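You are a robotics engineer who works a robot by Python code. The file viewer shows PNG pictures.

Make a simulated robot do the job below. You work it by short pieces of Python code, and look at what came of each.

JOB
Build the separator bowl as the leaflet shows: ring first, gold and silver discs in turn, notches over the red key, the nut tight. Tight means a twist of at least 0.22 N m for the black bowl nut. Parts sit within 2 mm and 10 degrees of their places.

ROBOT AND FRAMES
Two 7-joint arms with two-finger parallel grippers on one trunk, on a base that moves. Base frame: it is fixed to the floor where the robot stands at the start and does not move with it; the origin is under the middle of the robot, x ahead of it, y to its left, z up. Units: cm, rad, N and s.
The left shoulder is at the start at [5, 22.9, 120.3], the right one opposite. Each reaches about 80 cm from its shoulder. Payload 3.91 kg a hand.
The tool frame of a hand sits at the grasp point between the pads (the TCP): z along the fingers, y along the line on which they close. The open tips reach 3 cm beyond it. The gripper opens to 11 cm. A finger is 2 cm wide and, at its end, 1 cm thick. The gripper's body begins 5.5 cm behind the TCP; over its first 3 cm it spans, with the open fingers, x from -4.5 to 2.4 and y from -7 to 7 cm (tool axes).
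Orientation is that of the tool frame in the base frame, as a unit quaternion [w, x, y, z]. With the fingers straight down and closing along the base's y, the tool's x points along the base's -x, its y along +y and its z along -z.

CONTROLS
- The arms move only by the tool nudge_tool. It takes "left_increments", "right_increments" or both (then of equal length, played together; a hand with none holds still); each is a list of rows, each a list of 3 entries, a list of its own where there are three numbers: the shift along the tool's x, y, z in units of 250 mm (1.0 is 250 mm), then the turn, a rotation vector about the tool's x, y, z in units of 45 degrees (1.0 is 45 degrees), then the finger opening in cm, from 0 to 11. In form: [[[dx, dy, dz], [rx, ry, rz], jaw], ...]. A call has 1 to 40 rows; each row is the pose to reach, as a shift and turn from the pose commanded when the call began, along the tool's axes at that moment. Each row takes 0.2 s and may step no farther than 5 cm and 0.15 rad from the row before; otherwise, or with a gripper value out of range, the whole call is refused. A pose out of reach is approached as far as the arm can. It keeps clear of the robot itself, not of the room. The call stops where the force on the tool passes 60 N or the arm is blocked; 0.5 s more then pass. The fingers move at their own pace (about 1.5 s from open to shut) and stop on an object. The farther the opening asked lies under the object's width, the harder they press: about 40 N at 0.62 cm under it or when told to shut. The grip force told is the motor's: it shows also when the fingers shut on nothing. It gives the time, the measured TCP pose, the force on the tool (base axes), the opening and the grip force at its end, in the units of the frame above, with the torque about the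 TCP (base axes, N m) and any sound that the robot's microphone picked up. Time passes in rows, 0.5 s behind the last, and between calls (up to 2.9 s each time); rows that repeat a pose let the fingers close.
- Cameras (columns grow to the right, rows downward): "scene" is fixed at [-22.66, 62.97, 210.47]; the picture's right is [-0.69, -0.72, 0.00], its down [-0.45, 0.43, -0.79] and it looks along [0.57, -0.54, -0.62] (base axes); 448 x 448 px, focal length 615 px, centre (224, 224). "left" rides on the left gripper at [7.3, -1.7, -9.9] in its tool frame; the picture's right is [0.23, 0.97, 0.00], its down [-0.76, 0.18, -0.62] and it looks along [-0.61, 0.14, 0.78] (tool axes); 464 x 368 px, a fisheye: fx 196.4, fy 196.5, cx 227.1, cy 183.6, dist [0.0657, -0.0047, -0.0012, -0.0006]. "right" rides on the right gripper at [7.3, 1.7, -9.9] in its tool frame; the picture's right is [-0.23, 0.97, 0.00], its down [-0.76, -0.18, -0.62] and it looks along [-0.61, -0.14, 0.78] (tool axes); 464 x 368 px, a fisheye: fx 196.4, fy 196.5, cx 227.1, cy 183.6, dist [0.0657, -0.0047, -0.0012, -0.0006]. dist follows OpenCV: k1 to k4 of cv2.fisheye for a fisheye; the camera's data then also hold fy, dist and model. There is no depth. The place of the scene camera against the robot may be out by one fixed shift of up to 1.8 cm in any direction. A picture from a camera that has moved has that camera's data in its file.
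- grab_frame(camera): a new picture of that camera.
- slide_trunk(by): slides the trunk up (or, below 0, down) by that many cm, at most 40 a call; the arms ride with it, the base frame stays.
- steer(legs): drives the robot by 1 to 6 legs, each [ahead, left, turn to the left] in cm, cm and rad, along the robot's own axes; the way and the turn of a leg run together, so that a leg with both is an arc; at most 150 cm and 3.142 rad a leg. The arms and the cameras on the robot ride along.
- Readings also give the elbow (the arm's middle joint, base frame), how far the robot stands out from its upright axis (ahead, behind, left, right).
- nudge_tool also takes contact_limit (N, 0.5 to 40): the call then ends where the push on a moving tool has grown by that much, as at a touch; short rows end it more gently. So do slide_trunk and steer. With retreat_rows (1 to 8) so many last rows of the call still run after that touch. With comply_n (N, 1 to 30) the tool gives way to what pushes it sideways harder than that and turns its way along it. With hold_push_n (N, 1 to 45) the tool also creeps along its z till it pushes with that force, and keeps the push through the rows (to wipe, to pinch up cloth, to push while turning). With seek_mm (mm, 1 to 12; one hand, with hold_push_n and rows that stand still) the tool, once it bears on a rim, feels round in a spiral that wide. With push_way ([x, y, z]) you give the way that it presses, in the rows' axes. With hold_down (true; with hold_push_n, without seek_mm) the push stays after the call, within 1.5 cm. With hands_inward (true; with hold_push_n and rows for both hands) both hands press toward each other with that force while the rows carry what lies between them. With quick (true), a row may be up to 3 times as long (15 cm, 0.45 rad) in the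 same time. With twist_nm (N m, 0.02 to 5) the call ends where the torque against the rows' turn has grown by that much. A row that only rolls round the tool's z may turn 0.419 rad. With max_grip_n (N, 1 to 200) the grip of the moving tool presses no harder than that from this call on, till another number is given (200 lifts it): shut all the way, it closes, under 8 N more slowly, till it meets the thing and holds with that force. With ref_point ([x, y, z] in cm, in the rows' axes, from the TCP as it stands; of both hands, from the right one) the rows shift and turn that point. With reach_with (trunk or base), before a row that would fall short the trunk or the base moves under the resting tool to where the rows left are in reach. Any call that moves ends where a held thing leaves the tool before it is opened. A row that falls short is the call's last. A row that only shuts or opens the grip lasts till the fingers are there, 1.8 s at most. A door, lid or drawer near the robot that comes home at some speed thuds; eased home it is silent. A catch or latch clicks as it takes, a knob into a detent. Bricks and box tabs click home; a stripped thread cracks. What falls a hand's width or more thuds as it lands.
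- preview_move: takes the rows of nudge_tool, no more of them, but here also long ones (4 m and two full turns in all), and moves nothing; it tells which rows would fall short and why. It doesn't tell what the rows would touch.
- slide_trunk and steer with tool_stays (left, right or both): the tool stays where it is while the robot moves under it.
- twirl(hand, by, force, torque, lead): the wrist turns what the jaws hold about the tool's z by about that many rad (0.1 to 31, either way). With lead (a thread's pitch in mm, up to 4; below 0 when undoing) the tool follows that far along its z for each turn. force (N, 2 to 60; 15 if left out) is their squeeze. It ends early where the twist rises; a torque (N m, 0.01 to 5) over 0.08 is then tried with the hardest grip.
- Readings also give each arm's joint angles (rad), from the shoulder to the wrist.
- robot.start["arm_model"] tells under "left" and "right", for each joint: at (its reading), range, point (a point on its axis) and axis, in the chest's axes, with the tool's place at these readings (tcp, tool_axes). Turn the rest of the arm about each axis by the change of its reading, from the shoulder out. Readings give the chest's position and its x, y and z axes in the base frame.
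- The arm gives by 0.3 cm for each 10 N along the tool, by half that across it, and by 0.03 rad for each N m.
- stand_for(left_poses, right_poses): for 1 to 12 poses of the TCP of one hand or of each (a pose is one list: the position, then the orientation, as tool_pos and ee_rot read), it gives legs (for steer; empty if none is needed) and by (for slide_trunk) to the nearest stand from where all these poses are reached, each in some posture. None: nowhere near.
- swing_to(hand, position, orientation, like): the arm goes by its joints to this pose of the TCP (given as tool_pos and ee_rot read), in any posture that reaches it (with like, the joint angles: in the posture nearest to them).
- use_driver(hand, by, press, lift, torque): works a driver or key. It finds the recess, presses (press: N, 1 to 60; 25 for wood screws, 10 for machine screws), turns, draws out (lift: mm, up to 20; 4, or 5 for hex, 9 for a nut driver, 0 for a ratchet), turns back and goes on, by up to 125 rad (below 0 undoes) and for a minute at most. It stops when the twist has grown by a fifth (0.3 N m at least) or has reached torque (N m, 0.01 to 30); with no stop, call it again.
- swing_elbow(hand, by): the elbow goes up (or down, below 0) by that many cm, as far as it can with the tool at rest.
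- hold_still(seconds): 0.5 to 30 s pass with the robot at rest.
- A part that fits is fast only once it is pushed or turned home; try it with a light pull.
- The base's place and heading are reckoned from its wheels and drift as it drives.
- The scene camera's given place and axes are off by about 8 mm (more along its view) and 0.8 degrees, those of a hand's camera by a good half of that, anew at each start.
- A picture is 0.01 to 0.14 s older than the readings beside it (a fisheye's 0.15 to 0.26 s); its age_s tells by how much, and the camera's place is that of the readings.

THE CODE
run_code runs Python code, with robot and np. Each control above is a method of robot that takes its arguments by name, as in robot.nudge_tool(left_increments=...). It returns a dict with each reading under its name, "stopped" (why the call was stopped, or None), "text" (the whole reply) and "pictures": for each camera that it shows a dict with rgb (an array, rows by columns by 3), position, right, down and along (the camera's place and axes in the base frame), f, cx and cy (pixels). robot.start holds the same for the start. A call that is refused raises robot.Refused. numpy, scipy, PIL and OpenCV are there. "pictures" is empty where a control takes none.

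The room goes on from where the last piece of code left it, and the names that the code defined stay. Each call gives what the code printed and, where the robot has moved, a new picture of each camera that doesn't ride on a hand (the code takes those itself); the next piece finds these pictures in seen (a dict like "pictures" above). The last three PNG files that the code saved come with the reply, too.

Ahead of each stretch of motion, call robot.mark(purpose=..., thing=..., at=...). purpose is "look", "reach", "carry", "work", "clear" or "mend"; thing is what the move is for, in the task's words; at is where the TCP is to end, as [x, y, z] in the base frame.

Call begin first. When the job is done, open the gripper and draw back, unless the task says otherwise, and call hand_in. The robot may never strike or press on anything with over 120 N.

Request:
begin()

```text
The code runs in /workdir/runs/start0.
t: 0.0
left_tool_pos: [41.48, -3.26, 124.36]
left_ee_rot: [0.0, -0.001, 1.0, 0.0]
left_ft_force: [-0.1, 0.2, 0.4]
left_torque: [0.02, -0.01, 0.01]
left_width: 10.99
left_finger_force: 0.1
left_joint angles: [2.086, 0.103, -1.503, 1.326, -1.093, 1.798, -1.843]
left_elbow: [32.09, 23.82, 135.31]
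right_tool_pos: [27.09, -31.54, 120.48]
right_ee_rot: [0.001, 0.0, 1.0, 0.001]
right_ft_force: [-0.1, 0.1, -0.2]
right_torque: [-0.02, 0.0, -0.02]
right_width: 10.99
right_finger_force: 0.0
right_joint angles: [0.101, 1.944, 0.482, 2.227, -0.909, 1.761, -2.344]
right_elbow: [5.62, -51.45, 132.57]
trunk travel left (down, up): [-42.3, 8.0]
robot x, y, heading: [0.04, 0.11, 0.003]
stands out: [46.0, 29.5, 30.0, 58.7]
chest position: [0.03, -0.08, 120.21]
chest axes: [[1.0, 0.0, 0.0], [0.0, 1.0, 0.0], [0.0, 0.0, 1.0]]
at 0 s; pictures: scene
```

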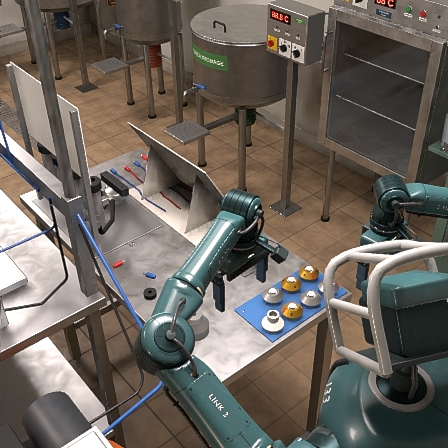

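```python
from PIL import Image
import cv2
def save(p,name,scale=2):
    im=Image.fromarray(p['rgb']); im=im.resize((int(im.width*scale),int(im.height*scale)),Image.LANCZOS); im.save(name)
print(robot.start.keys())
P={}
for c in ['scene','left','right']:
    r=robot.grab_frame(camera=c)
    p=r['pictures'][c]; P[c]=p
    print({k:v for k,v in p.items() if k!='rgb'})
    save(p,c+'.png',2.4)
print(robot.start['arm_model'])
```

```text
dict_keys(['stopped', 'text', 't', 'left_tool_pos', 'left_ee_rot', 'left_ft_force', 'left_torque', 'left_width', 'left_finger_force', 'left_joint angles', 'left_elbow', 'right_tool_pos', 'right_ee_rot', 'right_ft_force', 'right_torque', 'right_width', 'right_finger_force', 'right_joint angles', 'right_elbow', 'trunk travel left (down, up)', 'robot x, y, heading', 'stands out', 'chest position', 'chest axes', 'pictures', 'arm_model'])
{'position': array([-22.66,  62.97, 210.47]), 'right': array([-0.693 , -0.7209,  0.    ]), 'down': array([-0.4461,  0.4288, -0.7856]), 'along': array([ 0.5663, -0.5444, -0.6188]), 'f': 615.4, 'cx': 224.0, 'cy': 224.0, 'age_s': 0.1}
{'position': array([ 34.21,  -5.11, 134.18]), 'right': array([-2.288e-01,  9.734e-01, -5.000e-04]), 'down': array([0.7609, 0.1792, 0.6237]), 'along': array([ 0.6073,  0.1423, -0.7817]), 'f': 196.4, 'cx': 227.1, 'cy': 183.6, 'fy': 196.5, 'dist': array([ 0.0657, -0.0047, -0.0012, -0.0006]), 'model': 'fisheye', 'age_s': 0.21}
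{'position': array([ 19.86, -29.91, 130.29]), 'right': array([2.282e-01, 9.736e-01, 2.000e-04]), 'down': array([ 0.7607, -0.1784,  0.624 ]), 'along': array([ 0.6076, -0.1422, -0.7814]), 'f': 196.4, 'cx': 227.1, 'cy': 183.6, 'fy': 196.5, 'dist': array([ 0.0657, -0.0047, -0.0012, -0.0006]), 'model': 'fisheye', 'age_s': 0.24}
{'left': {'at': [2.08497, 0.10228, -1.50273, 1.32558, -1.09258, 1.79751, -1.84289], 'range': [[-1.15192, 2.96706], [-0.40143, 2.56563], [-2.56563, 2.56563], [0.03491, 2.51327], [-2.86234, 2.86234], [-2.00713, 2.00713], [-3.00197, 3.00197]], 'point': [[5.0, 16.46, 0.0], [5.0, 22.9, 0.0], [13.05, 23.85, 4.55], [31.96, 24.08, 15.39], [36.15, 15.75, 18.44], [41.53, -3.38, 23.03], [41.52, -3.38, 17.53]], 'axis': [[0.0, -1.0, 0.0], [-0.4919, 0.0, 0.8707], [-0.8661, -0.102, -0.4893], [0.4968, -0.0677, -0.8652], [-0.2637, 0.938, -0.2249], [0.9627, 0.2706, -0.0004], [0.0004, 0.0002, 1.0]], 'slides': [False, False, False, False, False, False, False], 'tcp': [41.52, -3.39, 4.03], 'tool_axes': [[-1.0, -0.0019, 0.0004], [-0.0019, 1.0, -0.0002], [-0.0004, -0.0002, -1.0]]}, 'right': {'at': [0.10036, 1.94412, 0.48171, 2.22704, -0.90897, 1.76051, -2.34398], 'range': [[-1.15192, 2.96706], [-0.40143, 2.56563], [-2.56563, 2.56563], [0.03491, 2.51327], [-2.86234, 2.86234], [-2.00713, 2.00713], [-3.00197, 3.00197]], 'point': [[5.0, -16.46, 0.0], [5.0, -22.9, 0.0], [4.66, -31.56, 3.37], [5.54, -51.43, 12.29], [13.1, -45.96, 15.31], [27.11, -31.64, 19.17], [27.11, -31.63, 13.67]], 'axis': [[0.0, -1.0, 0.0], [-0.995, 0.0, -0.1003], [-0.0366, -0.9311, 0.3629], [-0.5438, 0.3232, 0.7745], [0.6866, 0.702, 0.1891], [-0.7149, 0.6992, -0.0002], [0.0004, 0.0002, -1.0]], 'slides': [False, False, False, False, False, False, False], 'tcp': [27.11, -31.63, 0.17], 'tool_axes': [[-1.0, 0.0011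, -0.0004], [0.0011, 1.0, 0.0002], [0.0004, 0.0002, -1.0]]}}
at 0 s; pictures: scene.png, left.png, right.png
```

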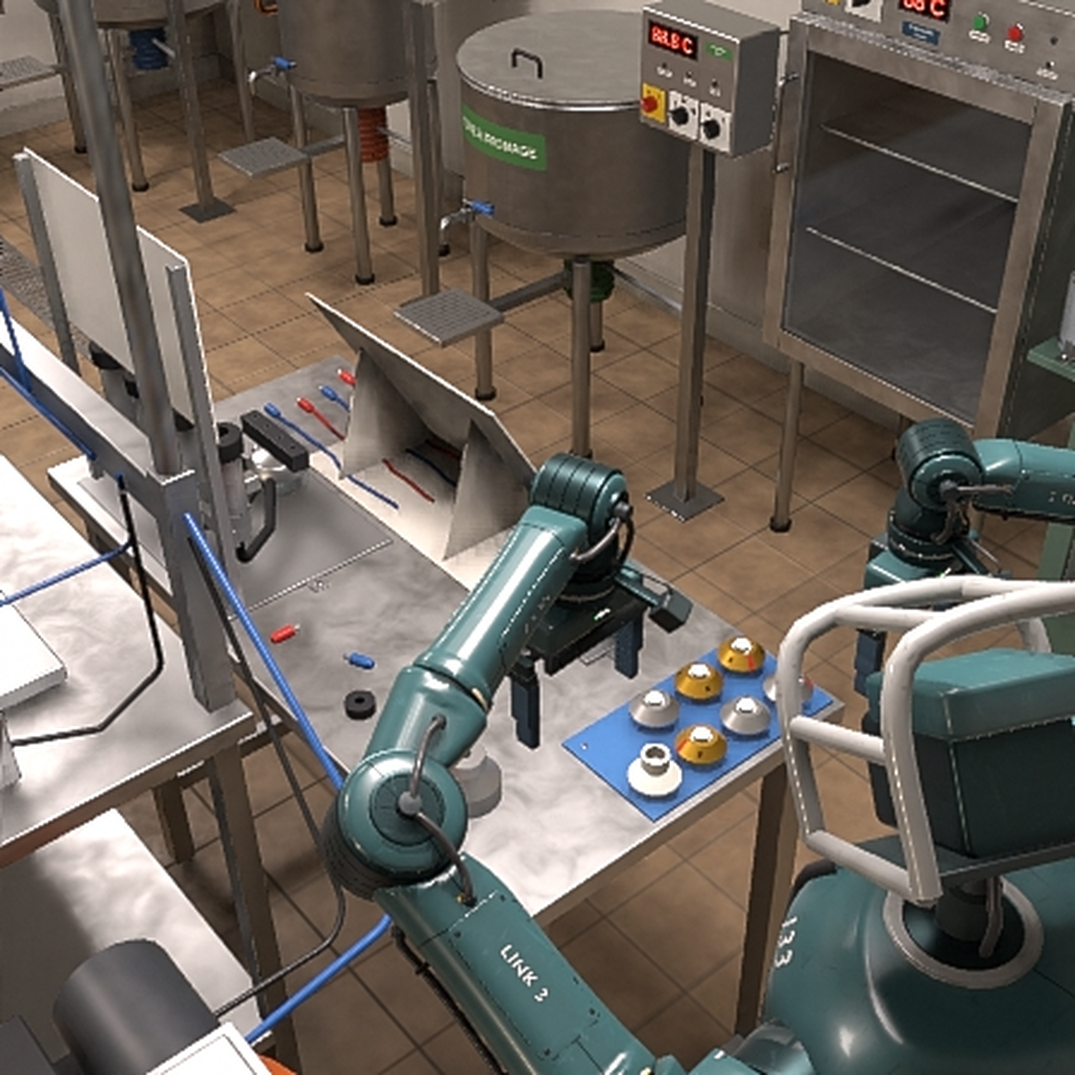

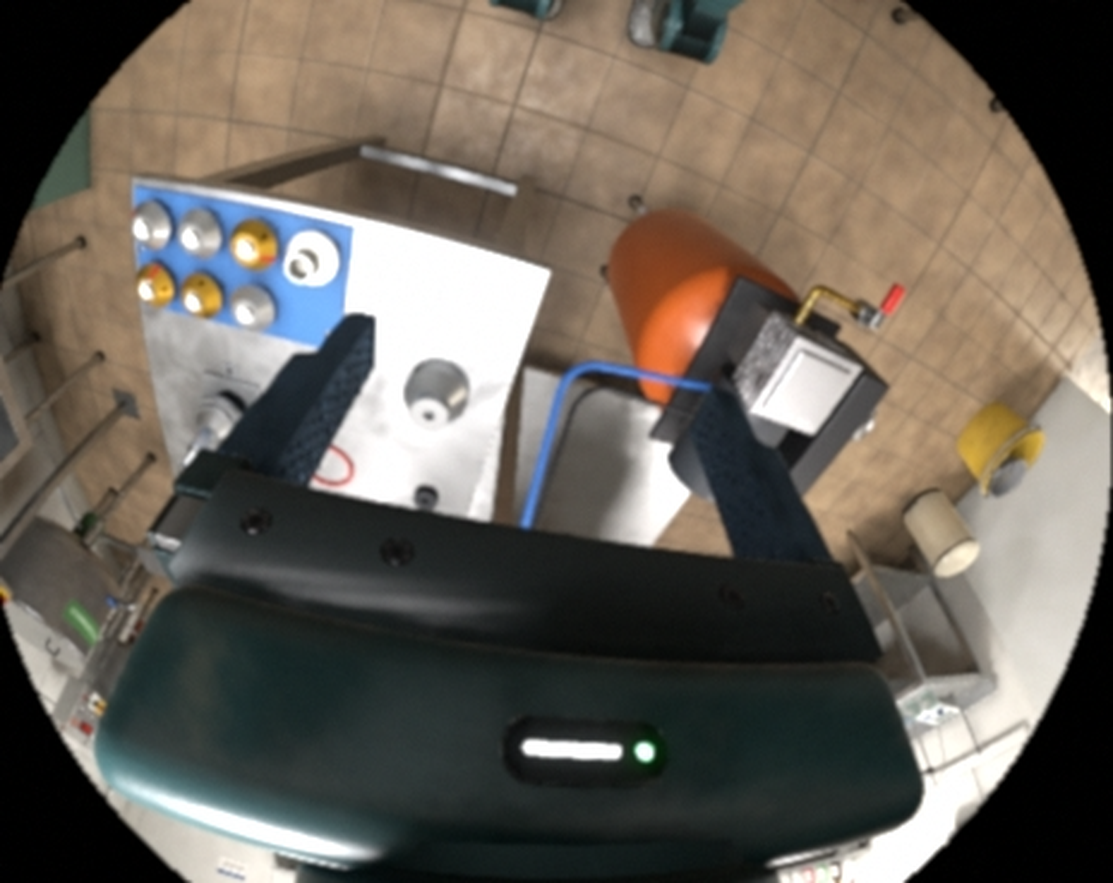

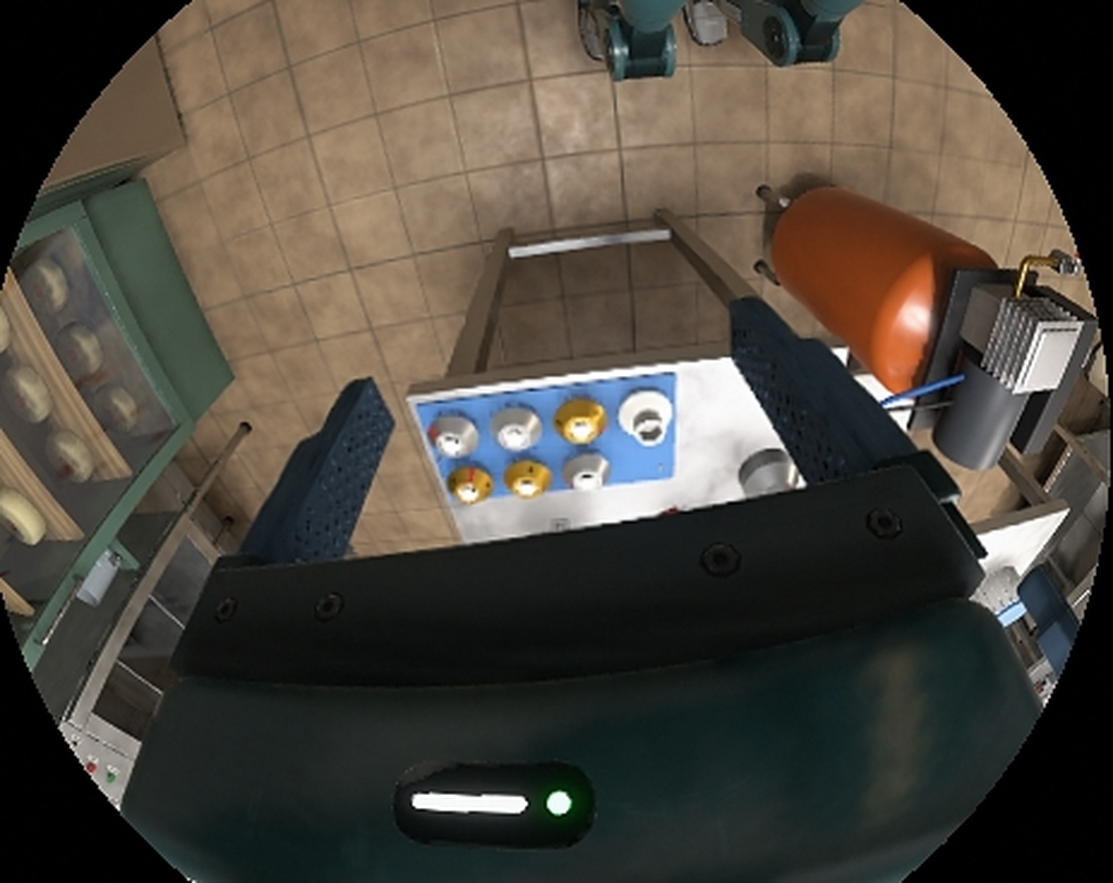

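```python
from scipy.spatial.transform import Rotation as Rot
def ray(p,u,v):
    if p.get('model')=='fisheye':
        x=(u-p['cx'])/p['f']; y=(v-p['cy'])/p['fy']; td=np.hypot(x,y); k=p['dist']; t=td
        for _ in range(20):
            f=t*(1+k[0]*t**2+k[1]*t**4+k[2]*t**6+k[3]*t**8)-td
            t-=f/(1+3*k[0]*t**2+5*k[1]*t**4+7*k[2]*t**6+9*k[3]*t**8)
        s=np.sin(t)/max(td,1e-9); d=np.array([x*s,y*s,np.cos(t)])
    else:
        d=np.array([(u-p['cx'])/p['f'],(v-p['cy'])/p['f'],1.])
    w=d[0]*p['right']+d[1]*p['down']+d[2]*p['along']
    return np.array(p['position']),w/np.linalg.norm(w)
def proj(p,X):
    X=np.atleast_2d(X)-p['position']
    x=X@p['right'];y=X@p['down'];z=X@p['along']
    if p.get('model')=='fisheye':
        r=np.hypot(x,y);t=np.arctan2(r,z);k=p['dist']
        td=t*(1+k[0]*t**2+k[1]*t**4+k[2]*t**6+k[3]*t**8)
        return np.c_[p['cx']+p['f']*td*x/np.maximum(r,1e-9),p['cy']+p['fy']*td*y/np.maximum(r,1e-9)]
    return np.c_[p['cx']+p['f']*x/z,p['cy']+p['f']*y/z]
def tri(obs):
    A=np.zeros((3,3));b=np.zeros(3);R=[]
    for p,u,v in obs:
        o,d=ray(p,u,v);M=np.eye(3)-np.outer(d,d);A+=M;b+=M@o;R.append((o,M))
    X=np.linalg.solve(A,b)
    return X,[float(np.linalg.norm(M@(X-o))) for o,M in R]
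def onz(p,u,v,z):
    o,d=ray(p,u,v);return o+d*(z-o[2])/d[2]
def crop(p,box,name,s=8):
    im=Image.fromarray(p['rgb']).crop(box); im=im.resize((im.width*s,im.height*s),Image.BICUBIC); im.save(name)
np.set_printoptions(precision=2,suppress=True)
def d(u,v): return (u/2.4-0.5+0.5/2.4,v/2.4-0.5+0.5/2.4)
pts={'hoodtop':[(656,754),(302,264),(650,430)],'g1':[(702,733),(250,249),(581,425)],'s1':[(654,698),(248,311),(588,474)],'g2':[(699,671),(197,298),(527,483)],'g3':[(742,646),(150,290),(469,490)],'s2':[(746,706),(193,237),(515,433)]}
for k,v in pts.items():
    print(k,tri([(P[c],*d(*uv)) for c,uv in zip(['scene','left','right'],v)]), tri([(P[c],*d(*uv)) for c,uv in zip(['left','right'],v[1:])]))
crop(P['scene'],(220,250,360,360),'a.png',8)
crop(P['left'],(45,60,245,230),'b.png',6)
crop(P['right'],(160,140,350,240),'c.png',6)
```

```text
hoodtop (array([ 51.44, -25.92,  90.2 ]), [0.8542090211924838, 0.3766921043679374, 0.4994715835927697]) (array([ 51.61, -25.91,  90.75]), [0.024327691251533754, 0.024327691251539205])
g1 (array([ 51.11, -33.35,  88.09]), [0.6979439702931631, 0.5343486026255829, 0.20485192059198498]) (array([ 51.49, -33.32,  88.12]), [0.19243313266940315, 0.19243313266940026])
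s1 (array([ 58.6 , -33.82,  88.21]), [0.5988925546621263, 0.5672030144661901, 0.11631941182287103]) (array([ 58.7 , -33.84,  88.56]), [0.2744920758442322, 0.274492075844237])
g2 (array([ 58.09, -41.23,  88.12]), [0.6456719680514197, 0.32355506053895994, 0.3249617113694381]) (array([ 58.28, -41.27,  88.4 ]), [0.0054710686093552485, 0.005471068609386293])
g3 (array([ 57.74, -48.7 ,  87.93]), [0.8410071026843727, 0.4540647719530168, 0.38903545863761874]) (array([ 58.09, -48.81,  88.15]), [0.028768440407051, 0.028768440407030103])
s2 (array([ 50.54, -40.82,  87.9 ]), [0.6976378054387968, 0.4851761079626284, 0.2688419697049505]) (array([ 50.7 , -40.73,  88.34]), [0.15836480506853817, 0.15836480506855788])
at 0 s; pictures: a.png, b.png, c.png
```

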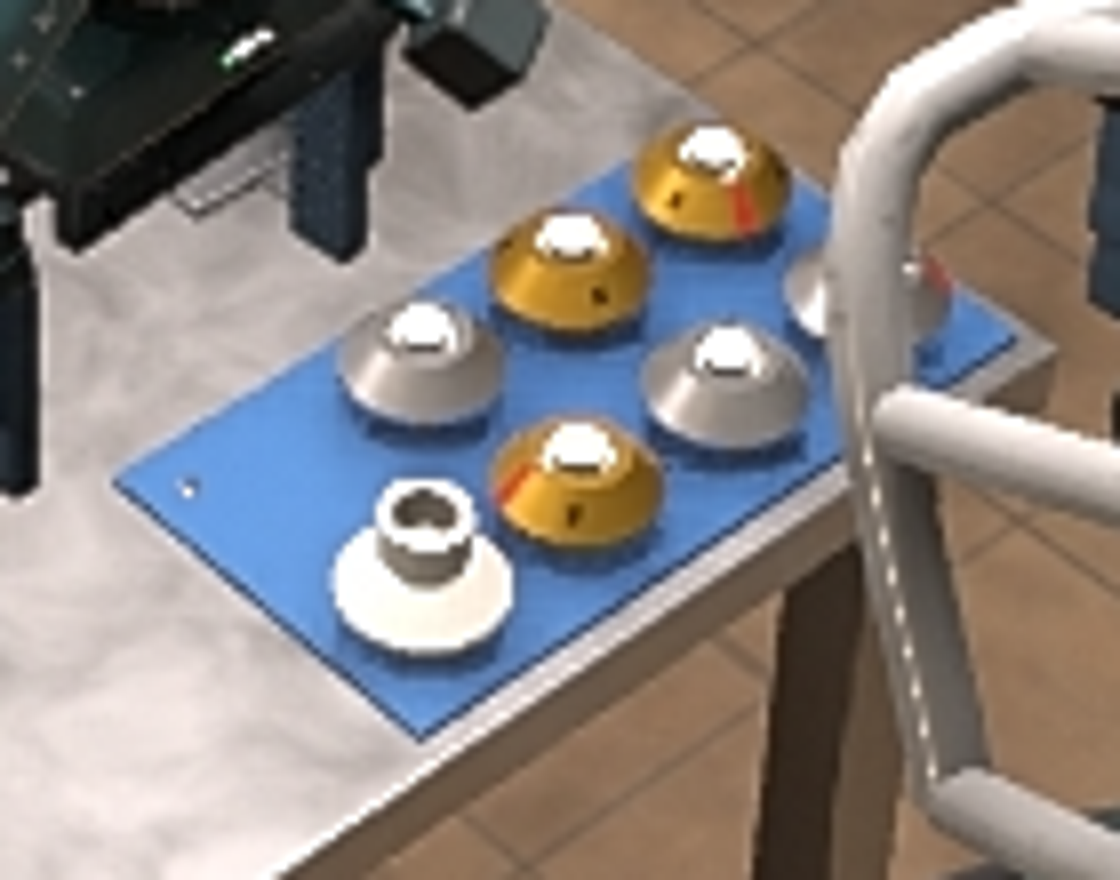

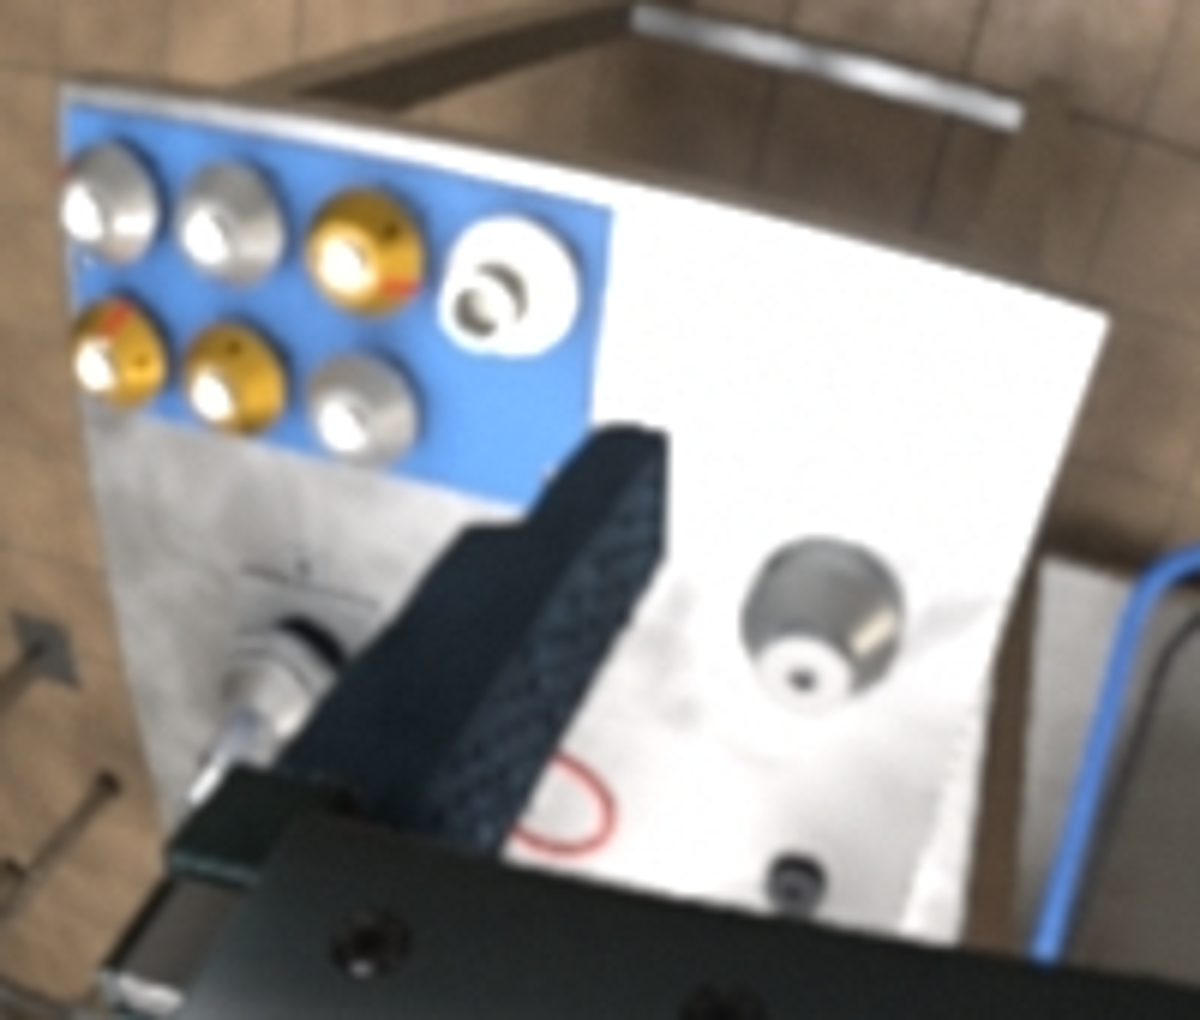

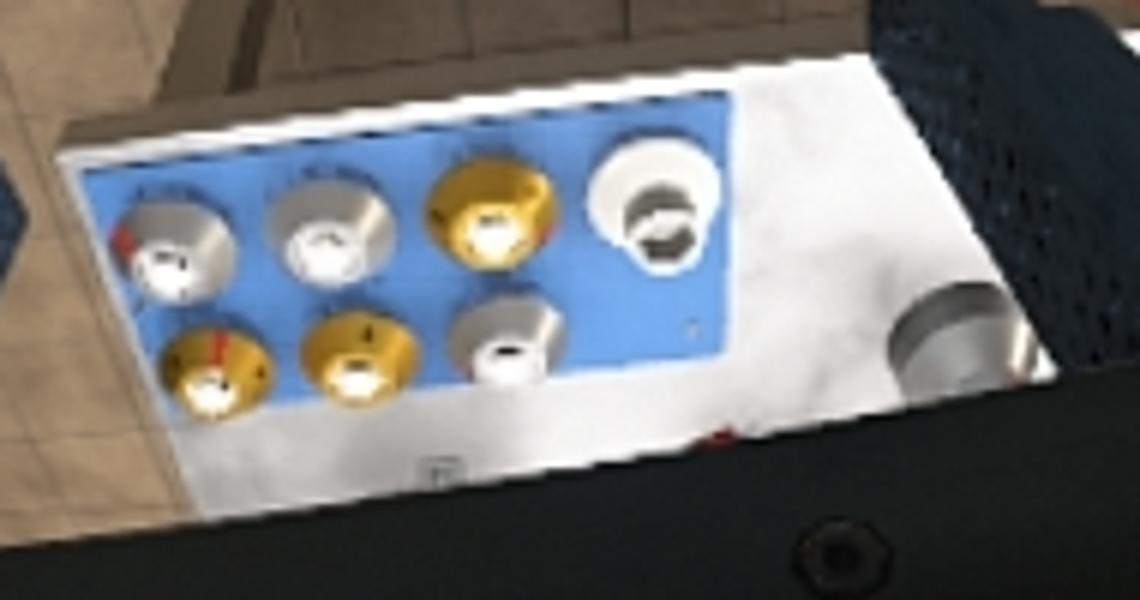

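```python
def ortho(p,z,xr,yr,s=10,grid=5):
    # image up=+x, left=+y
    xs=np.arange(xr[1],xr[0],-1/s); ys=np.arange(yr[1],yr[0],-1/s)
    Y,X=np.meshgrid(ys,xs); uv=proj(p,np.c_[X.ravel(),Y.ravel(),np.full(X.size,z)])
    im=cv2.remap(p['rgb'],uv[:,0].reshape(X.shape).astype('f4'),uv[:,1].reshape(X.shape).astype('f4'),cv2.INTER_CUBIC)
    im=np.ascontiguousarray(im)
    if grid:
        for x in np.arange(np.ceil(xr[0]/grid)*grid,xr[1],grid):
            r=int((xr[1]-x)*s); cv2.line(im,(0,r),(12,r),(0,255,0),1); cv2.putText(im,'%g'%x,(14,r+4),0,0.45,(0,200,0),1)
            for y in np.arange(np.ceil(yr[0]/grid)*grid,yr[1],grid): cv2.circle(im,(int((yr[1]-y)*s),r),1,(0,255,0),-1)
        for y in np.arange(np.ceil(yr[0]/grid)*grid,yr[1],grid):
            c=int((yr[1]-y)*s); cv2.line(im,(c,0),(c,12),(0,255,0),1); cv2.putText(im,'%g'%y,(c-10,26),0,0.45,(0,200,0),1)
    return im
print(tri([(P['scene'],220+422/8-.5,250+742/8-.5),(P['left'],45+612/6-.5,60+210/6-.5),(P['right'],160+733/6-.5,140+93/6-.5)]))
print(tri([(P['scene'],220+1018/8-.5,250+338/8-.5),(P['left'],45+66/6-.5,60+102/6-.5),(P['right'],160+82/6-.5,140+174/6-.5)]))
print(tri([(P['scene'],*d(360,700)),(P['left'],45+795/6-.5,60+888/6-.5)]))
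Image.fromarray(ortho(P['scene'],84.5,(40,160),(-70,20),8,10)).save('a.png')
Image.fromarray(ortho(P['left'],84.5,(40,110),(-70,20),10,10)).save('b.png')
crop(P['scene'],(0,40,300,360),'c.png',4)
```

```text
(array([ 48.04, -21.97,  85.32]), [1.2413620907364904, 0.9199466303441026, 0.5893790495796113])
(array([ 45.62, -51.7 ,  85.04]), [0.8233883232843824, 0.3900035250562517, 0.5189244240193465])
(array([ 85.66, -10.86,  85.13]), [1.1488112768509147, 1.1488112768509078])
at 0 s; pictures: a.png, b.png, c.png
```

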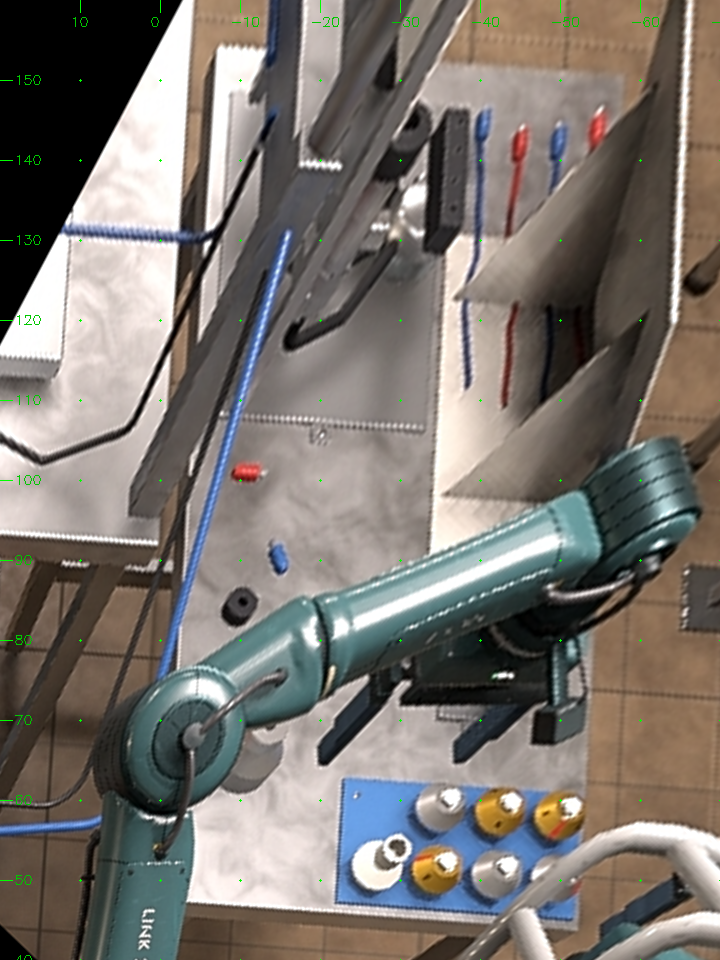

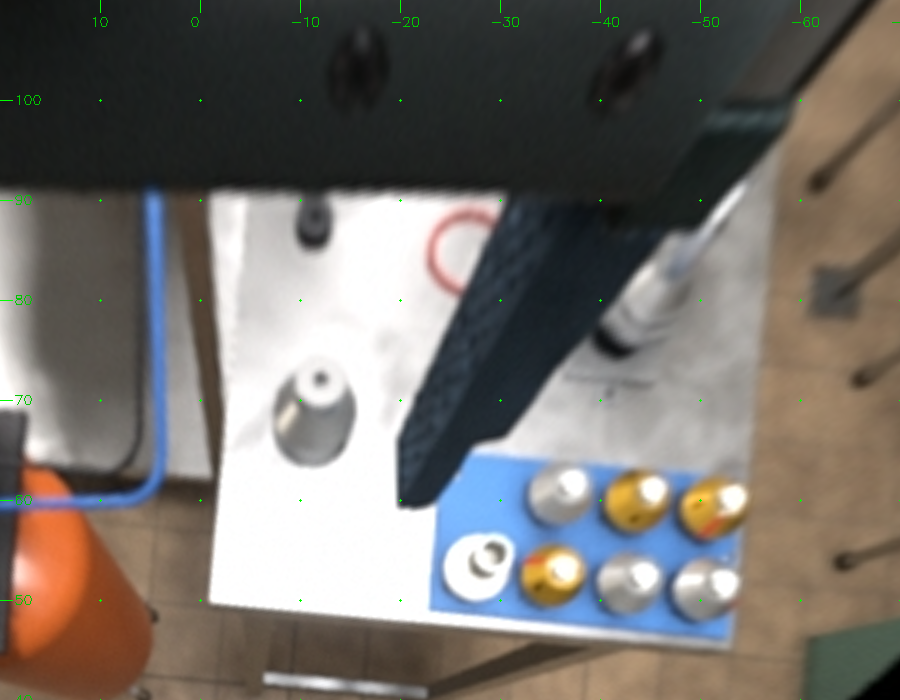

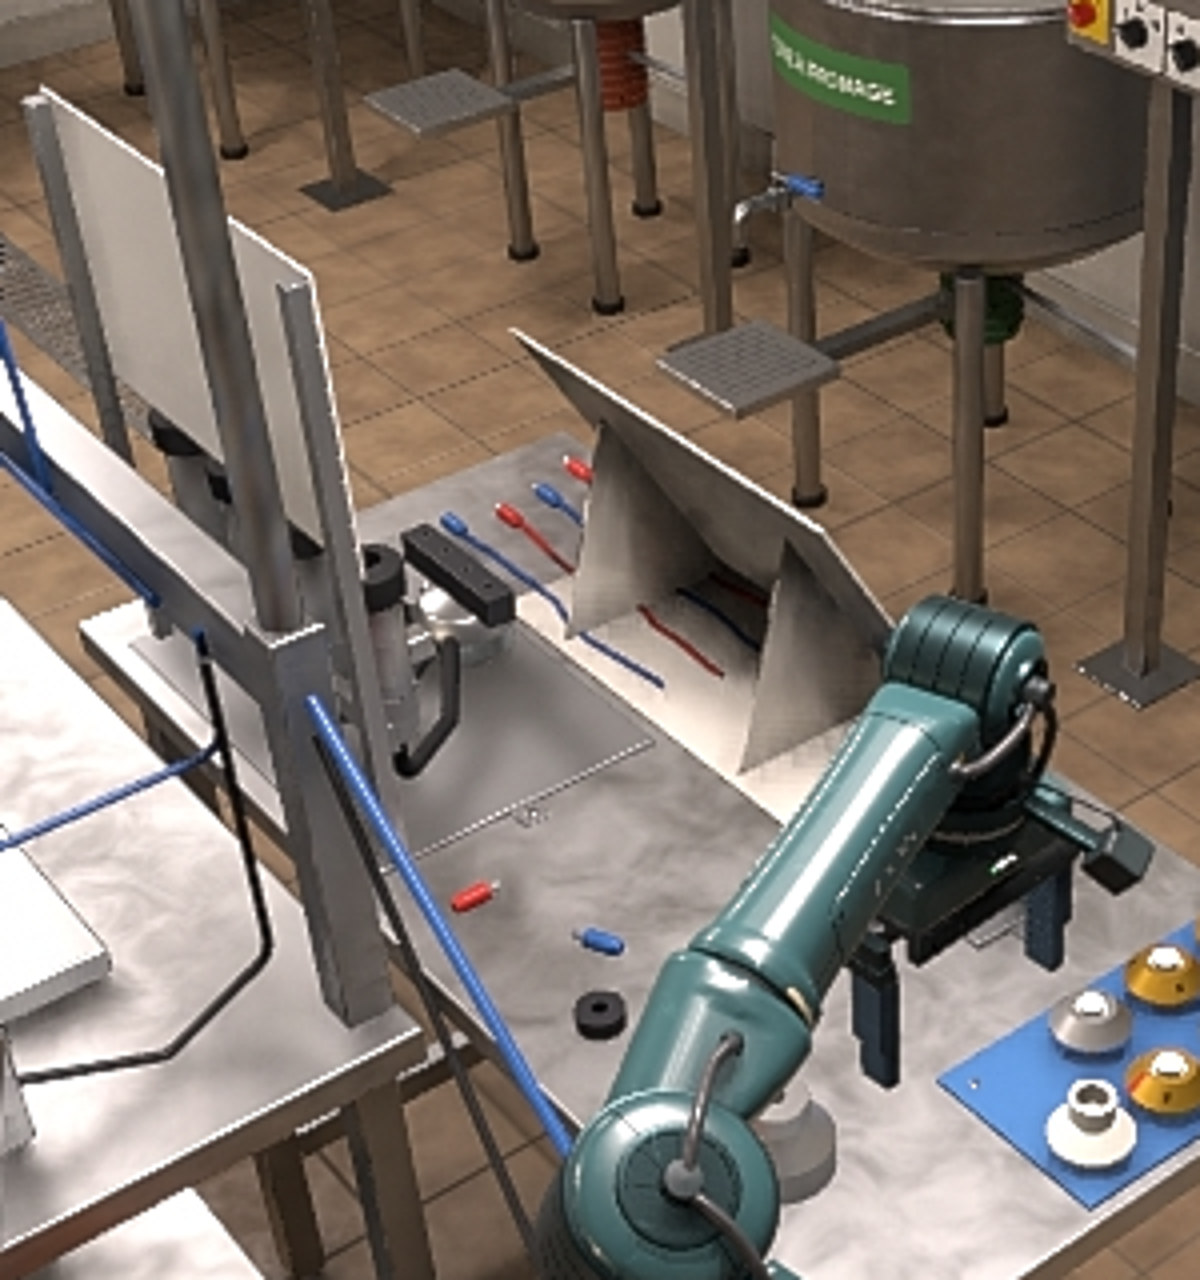

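```python
Image.fromarray(ortho(P['scene'],0,(-50,250),(-220,60),3.5,20)).save('a.png')
Image.fromarray(ortho(P['right'],0,(-50,150),(-180,60),4.5,20)).save('b.png')
Image.fromarray(ortho(P['left'],0,(-50,150),(-180,60),4.5,20)).save('c.png')
dn=[0,0,1,0]
def ps(*a): return [list(p)+dn for p in a]
print(robot.stand_for(right_poses=ps((76,-42,88),(76,-42,102),(51,-49,88),(51,-26,88),(85,-27,87),(85,-11,87),(67,-11,88)))['text'])
print(robot.stand_for(left_poses=ps((76,-42,88),(76,-42,102),(51,-49,88),(51,-26,88),(85,-27,87),(85,-11,87),(67,-11,88)))['text'])
```

```text
legs: [[15.0, 0.0, 0.0], [0.0, 0.0, 1.047]]
by: -10.0
legs: [[15.0, -7.5, 0.0], [0.0, 0.0, -1.571]]
by: 0.0
at 0 s; pictures: scene, a.png, b.png, c.png
```

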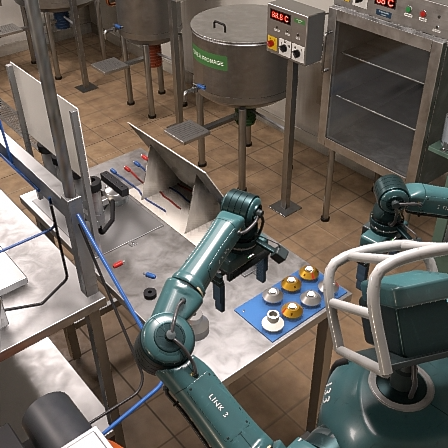

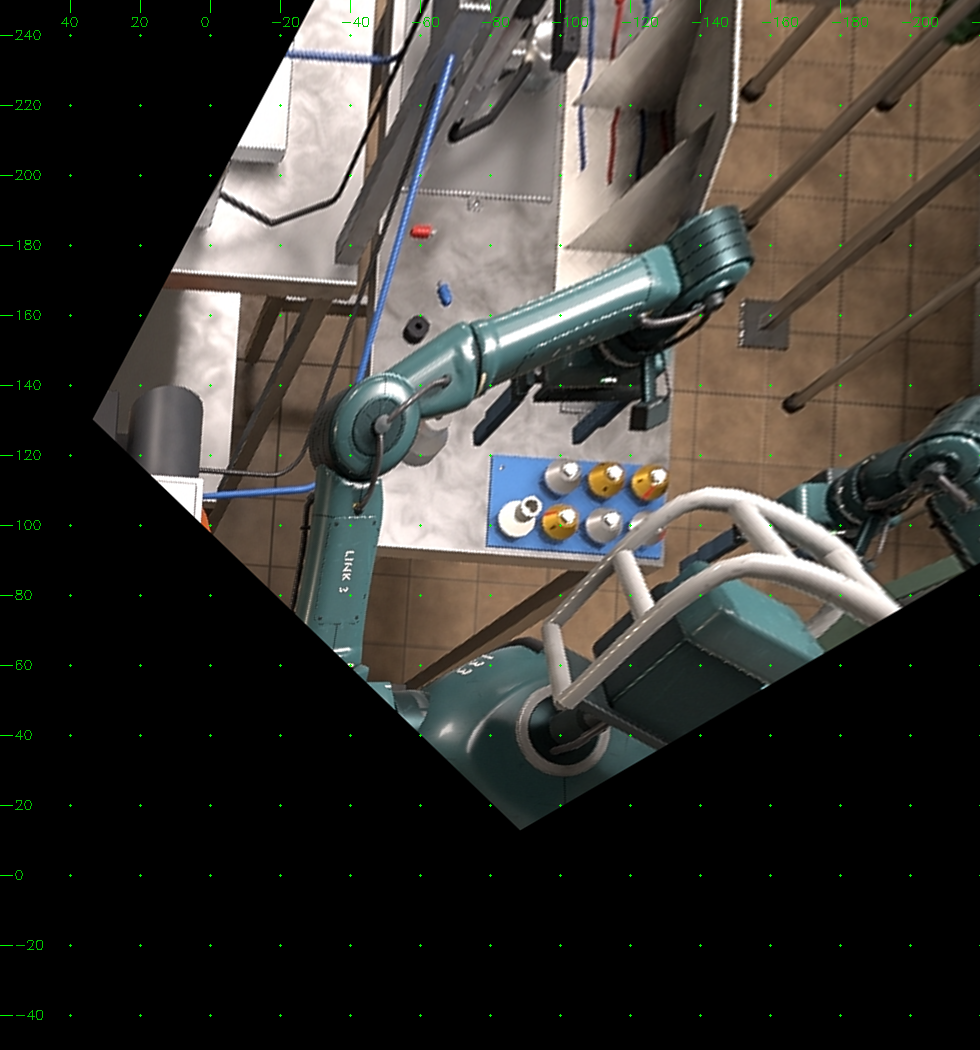

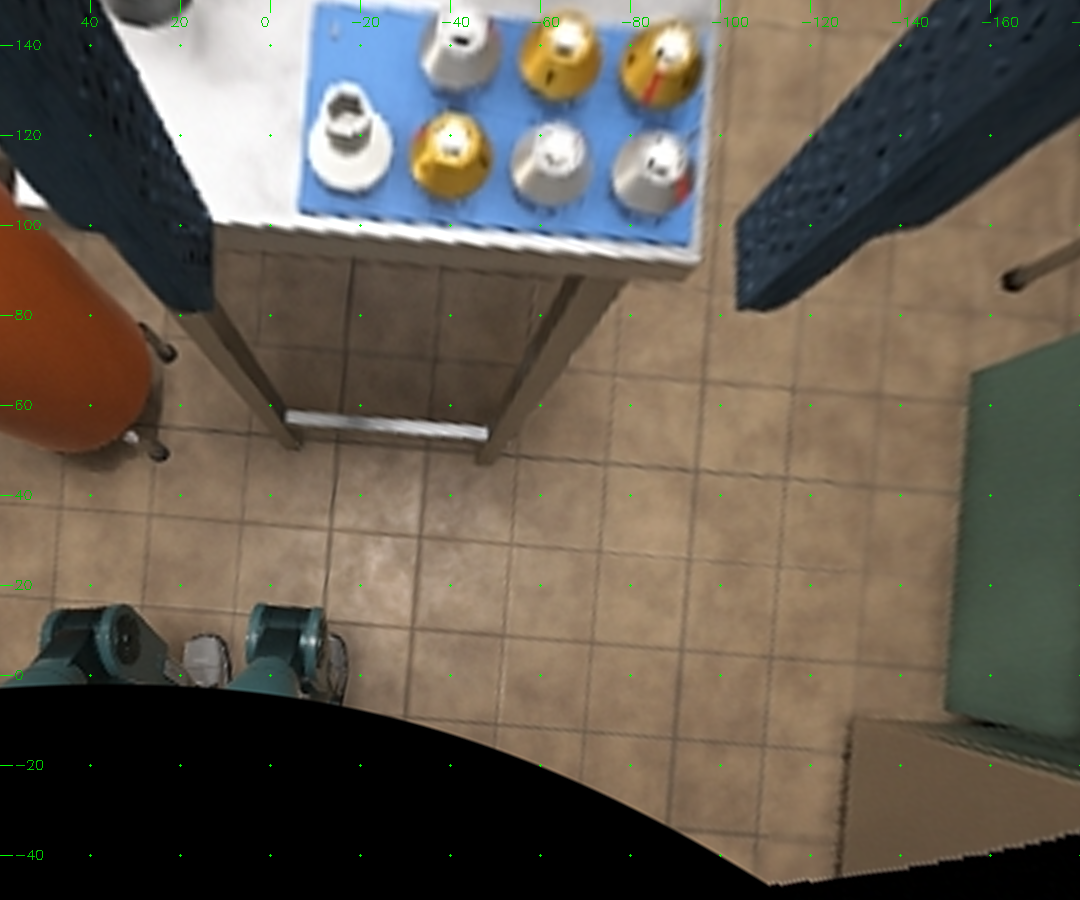

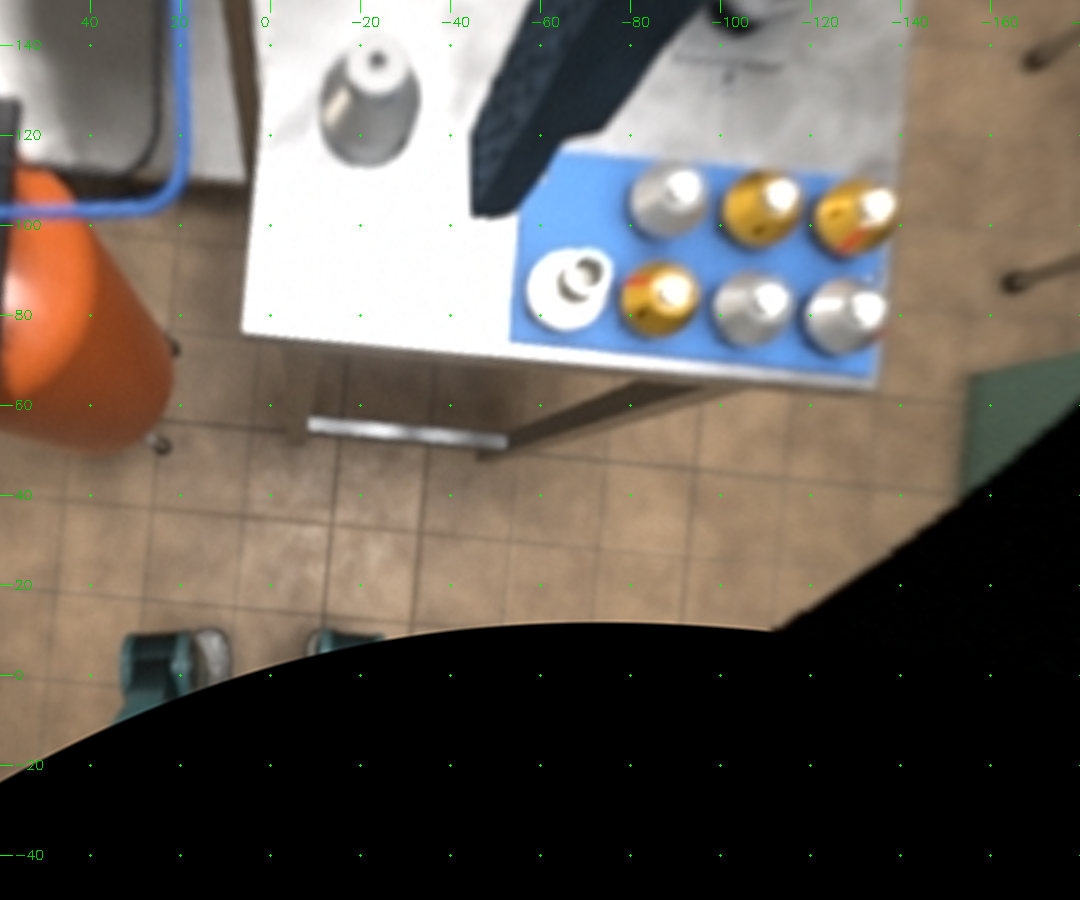

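```python
print('left knee front',tri([(P['right'],*d(800,62)),(P['left'],*d(692,58))]))
print('left toe',tri([(P['right'],*d(708,43)),(P['left'],*d(643,48))]))
print('corner',tri([(P['scene'],220+1055/8-.5,250+348/8-.5),(P['left'],45+62/6-.5,60+88/6-.5),(P['right'],160+55/6-.5,140+155/6-.5)]))
print('corner2',tri([(P['left'],45+1108/6-.5,60+318/6-.5),(P['right'],*d(847,350))]))
for uv in [(512,330),(820,528),(890,632)]:
    for z in [85,95,100,105,110]:
        print(uv,onz(P['scene'],uv[0]/4-.5,40+uv[1]/4-.5,z))
for uv in [(570,432),(570,638),(740,772),(80,625)]: print(onz(P['scene'],uv[0]/4-.5,40+uv[1]/4-.5,85))
from scipy.optimize import least_squares
AM=robot.start['arm_model']
def fk(q,h='right'):
    m=AM[h];R=np.eye(3);t=np.zeros(3);pts=[]
    for i in range(7):
        a=np.array(m['axis'][i]);p=np.array(m['point'][i])
        pts.append(R@p+t)
        Ri=Rot.from_rotvec(a/np.linalg.norm(a)*(q[i]-m['at'][i])).as_matrix()
        t=R@(p-Ri@p)+t;R=R@Ri
    return R@np.array(m['tcp'])+t,R@np.array(m['tool_axes']).T,np.array(pts)
print(fk(robot.start['right_joint angles']))
```

```text
left knee front (array([16.42, 17.55, 39.61]), [0.0954478901470659, 0.09544789014706127])
left toe (array([ 8.71, 15.64, -7.13]), [0.8792721963109436, 0.8792721963109555])
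corner (array([ 45.21, -53.46,  83.49]), [0.7962049425718183, 0.38555207843160877, 0.49179486333739264])
corner2 (array([49.08, -0.97, 86.29]), [0.21131924324503246, 0.21131924324504478])
(512, 330) [169.66 -66.05  85.  ]
(512, 330) [154.33 -55.77  95.  ]
(512, 330) [146.67 -50.63 100.  ]
(512, 330) [139.   -45.49 105.  ]
(512, 330) [131.34 -40.35 110.  ]
(820, 528) [119.76 -63.95  85.  ]
(820, 528) [108.41 -53.83  95.  ]
(820, 528) [102.73 -48.77 100.  ]
(820, 528) [ 97.06 -43.72 105.  ]
(820, 528) [ 91.38 -38.66 110.  ]
(890, 632) [103.41 -57.26  85.  ]
(890, 632) [ 93.36 -47.67  95.  ]
(890, 632) [ 88.34 -42.88 100.  ]
(890, 632) [ 83.31 -38.09 105.  ]
(890, 632) [ 78.29 -33.3  110.  ]
[149.26 -57.81  85.  ]
[122.02 -36.61  85.  ]
[ 97.82 -35.11  85.  ]
[153.26  -6.9   85.  ]
(array([ 27.11, -31.63,   0.19]), array([[-1.,  0.,  0.],
       [ 0.,  1., -0.],
       [-0., -0., -1.]]), array([[  5.  , -16.46,   0.  ],
       [  5.  , -22.9 ,   0.  ],
       [  4.66, -31.56,   3.37],
       [  5.53, -51.43,  12.29],
       [ 13.09, -45.96,  15.32],
       [ 27.09, -31.64,  19.19],
       [ 27.1 , -31.63,  13.69]]))
at 0 s; pictures: none, as the robot has not moved
```

```python
def leg_to(cur,tgt):
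    dx,dy=tgt[0]-cur[0],tgt[1]-cur[1];th=tgt[2]-cur[2]
    L=np.hypot(dx,dy)*(1 if abs(th)<1e-6 else (th/2)/np.sin(th/2))
    a=np.arctan2(dy,dx)-th/2-cur[2]
    return [float(L*np.cos(a)),float(L*np.sin(a)),float(th)]
robot.mark(purpose='reach',thing='separator bowl parts and leaflet at the table front',at=[94,-68,120.5])
S=robot.steer(legs=[leg_to(robot.start['robot x, y, heading'],(8,-70,np.radians(35)))])
print(S['text'])
cur=S['robot x, y, heading']
if S['stopped'] is None and np.hypot(cur[0]-8,cur[1]+70)<6:
    S=robot.steer(legs=[leg_to(cur,(61,-91,np.radians(85)))])
    print(S['text'])
def grab(c):
    return robot.grab_frame(camera=c)['pictures'][c]
P1={c:grab(c) for c in ['scene','left','right']}
for c in P1: save(P1[c],c+'.png',2.4)
```

```text
t: 6.9
left_tool_pos: [44.0, -50.77, 124.36]
left_ee_rot: [0.0, -0.301, 0.953, 0.0]
left_ft_force: [-0.1, 0.3, -0.3]
left_torque: [-0.03, 0.0, -0.01]
left_width: 10.99
left_finger_force: 0.1
left_joint angles: [2.086, 0.103, -1.503, 1.325, -1.093, 1.798, -1.843]
left_elbow: [20.15, -33.87, 135.81]
right_tool_pos: [48.35, -82.34, 120.47]
right_ee_rot: [-0.001, -0.302, 0.953, 0.0]
right_ft_force: [0.5, 0.4, 0.4]
right_torque: [-0.01, 0.0, 0.0]
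right_width: 10.99
right_finger_force: 0.1
right_joint angles: [0.101, 1.944, 0.482, 2.227, -0.909, 1.761, -2.344]
right_elbow: [41.97, -110.71, 132.52]
trunk travel left (down, up): [-42.3, 8.0]
robot x, y, heading: [7.58, -72.32, 0.61]
stands out: [46.0, 29.5, 30.0, 58.6]
chest position: [7.95, -71.9, 120.24]
chest axes: [[0.8179, 0.5754, -0.0001], [-0.5754, 0.8179, -0.0002], [0.0, 0.0002, 1.0]]
t: 12.3
left_tool_pos: [68.74, -50.18, 124.18]
left_ee_rot: [0.0, -0.676, 0.737, 0.001]
left_ft_force: [0.1, 0.8, -0.6]
left_torque: [0.0, -0.01, 0.02]
left_width: 10.99
left_finger_force: 0.0
left_joint angles: [2.086, 0.103, -1.503, 1.325, -1.093, 1.798, -1.843]
left_elbow: [40.4, -57.3, 135.33]
right_tool_pos: [95.61, -66.96, 120.36]
right_ee_rot: [0.0, -0.675, 0.737, 0.0]
right_ft_force: [-0.6, 0.0, 0.4]
right_torque: [0.0, 0.02, 0.01]
right_width: 10.99
right_finger_force: 0.0
right_joint angles: [0.099, 1.944, 0.482, 2.227, -0.909, 1.761, -2.344]
right_elbow: [113.46, -90.27, 132.74]
trunk travel left (down, up): [-42.3, 8.0]
robot x, y, heading: [61.72, -91.64, 1.487]
stands out: [46.0, 29.5, 30.0, 58.7]
chest position: [61.81, -91.25, 120.22]
chest axes: [[0.0854, 0.9963, -0.0001], [-0.9963, 0.0854, 0.0003], [0.0003, 0.0001, 1.0]]
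at 12 s; pictures: scene, scene.png, left.png, right.png
```

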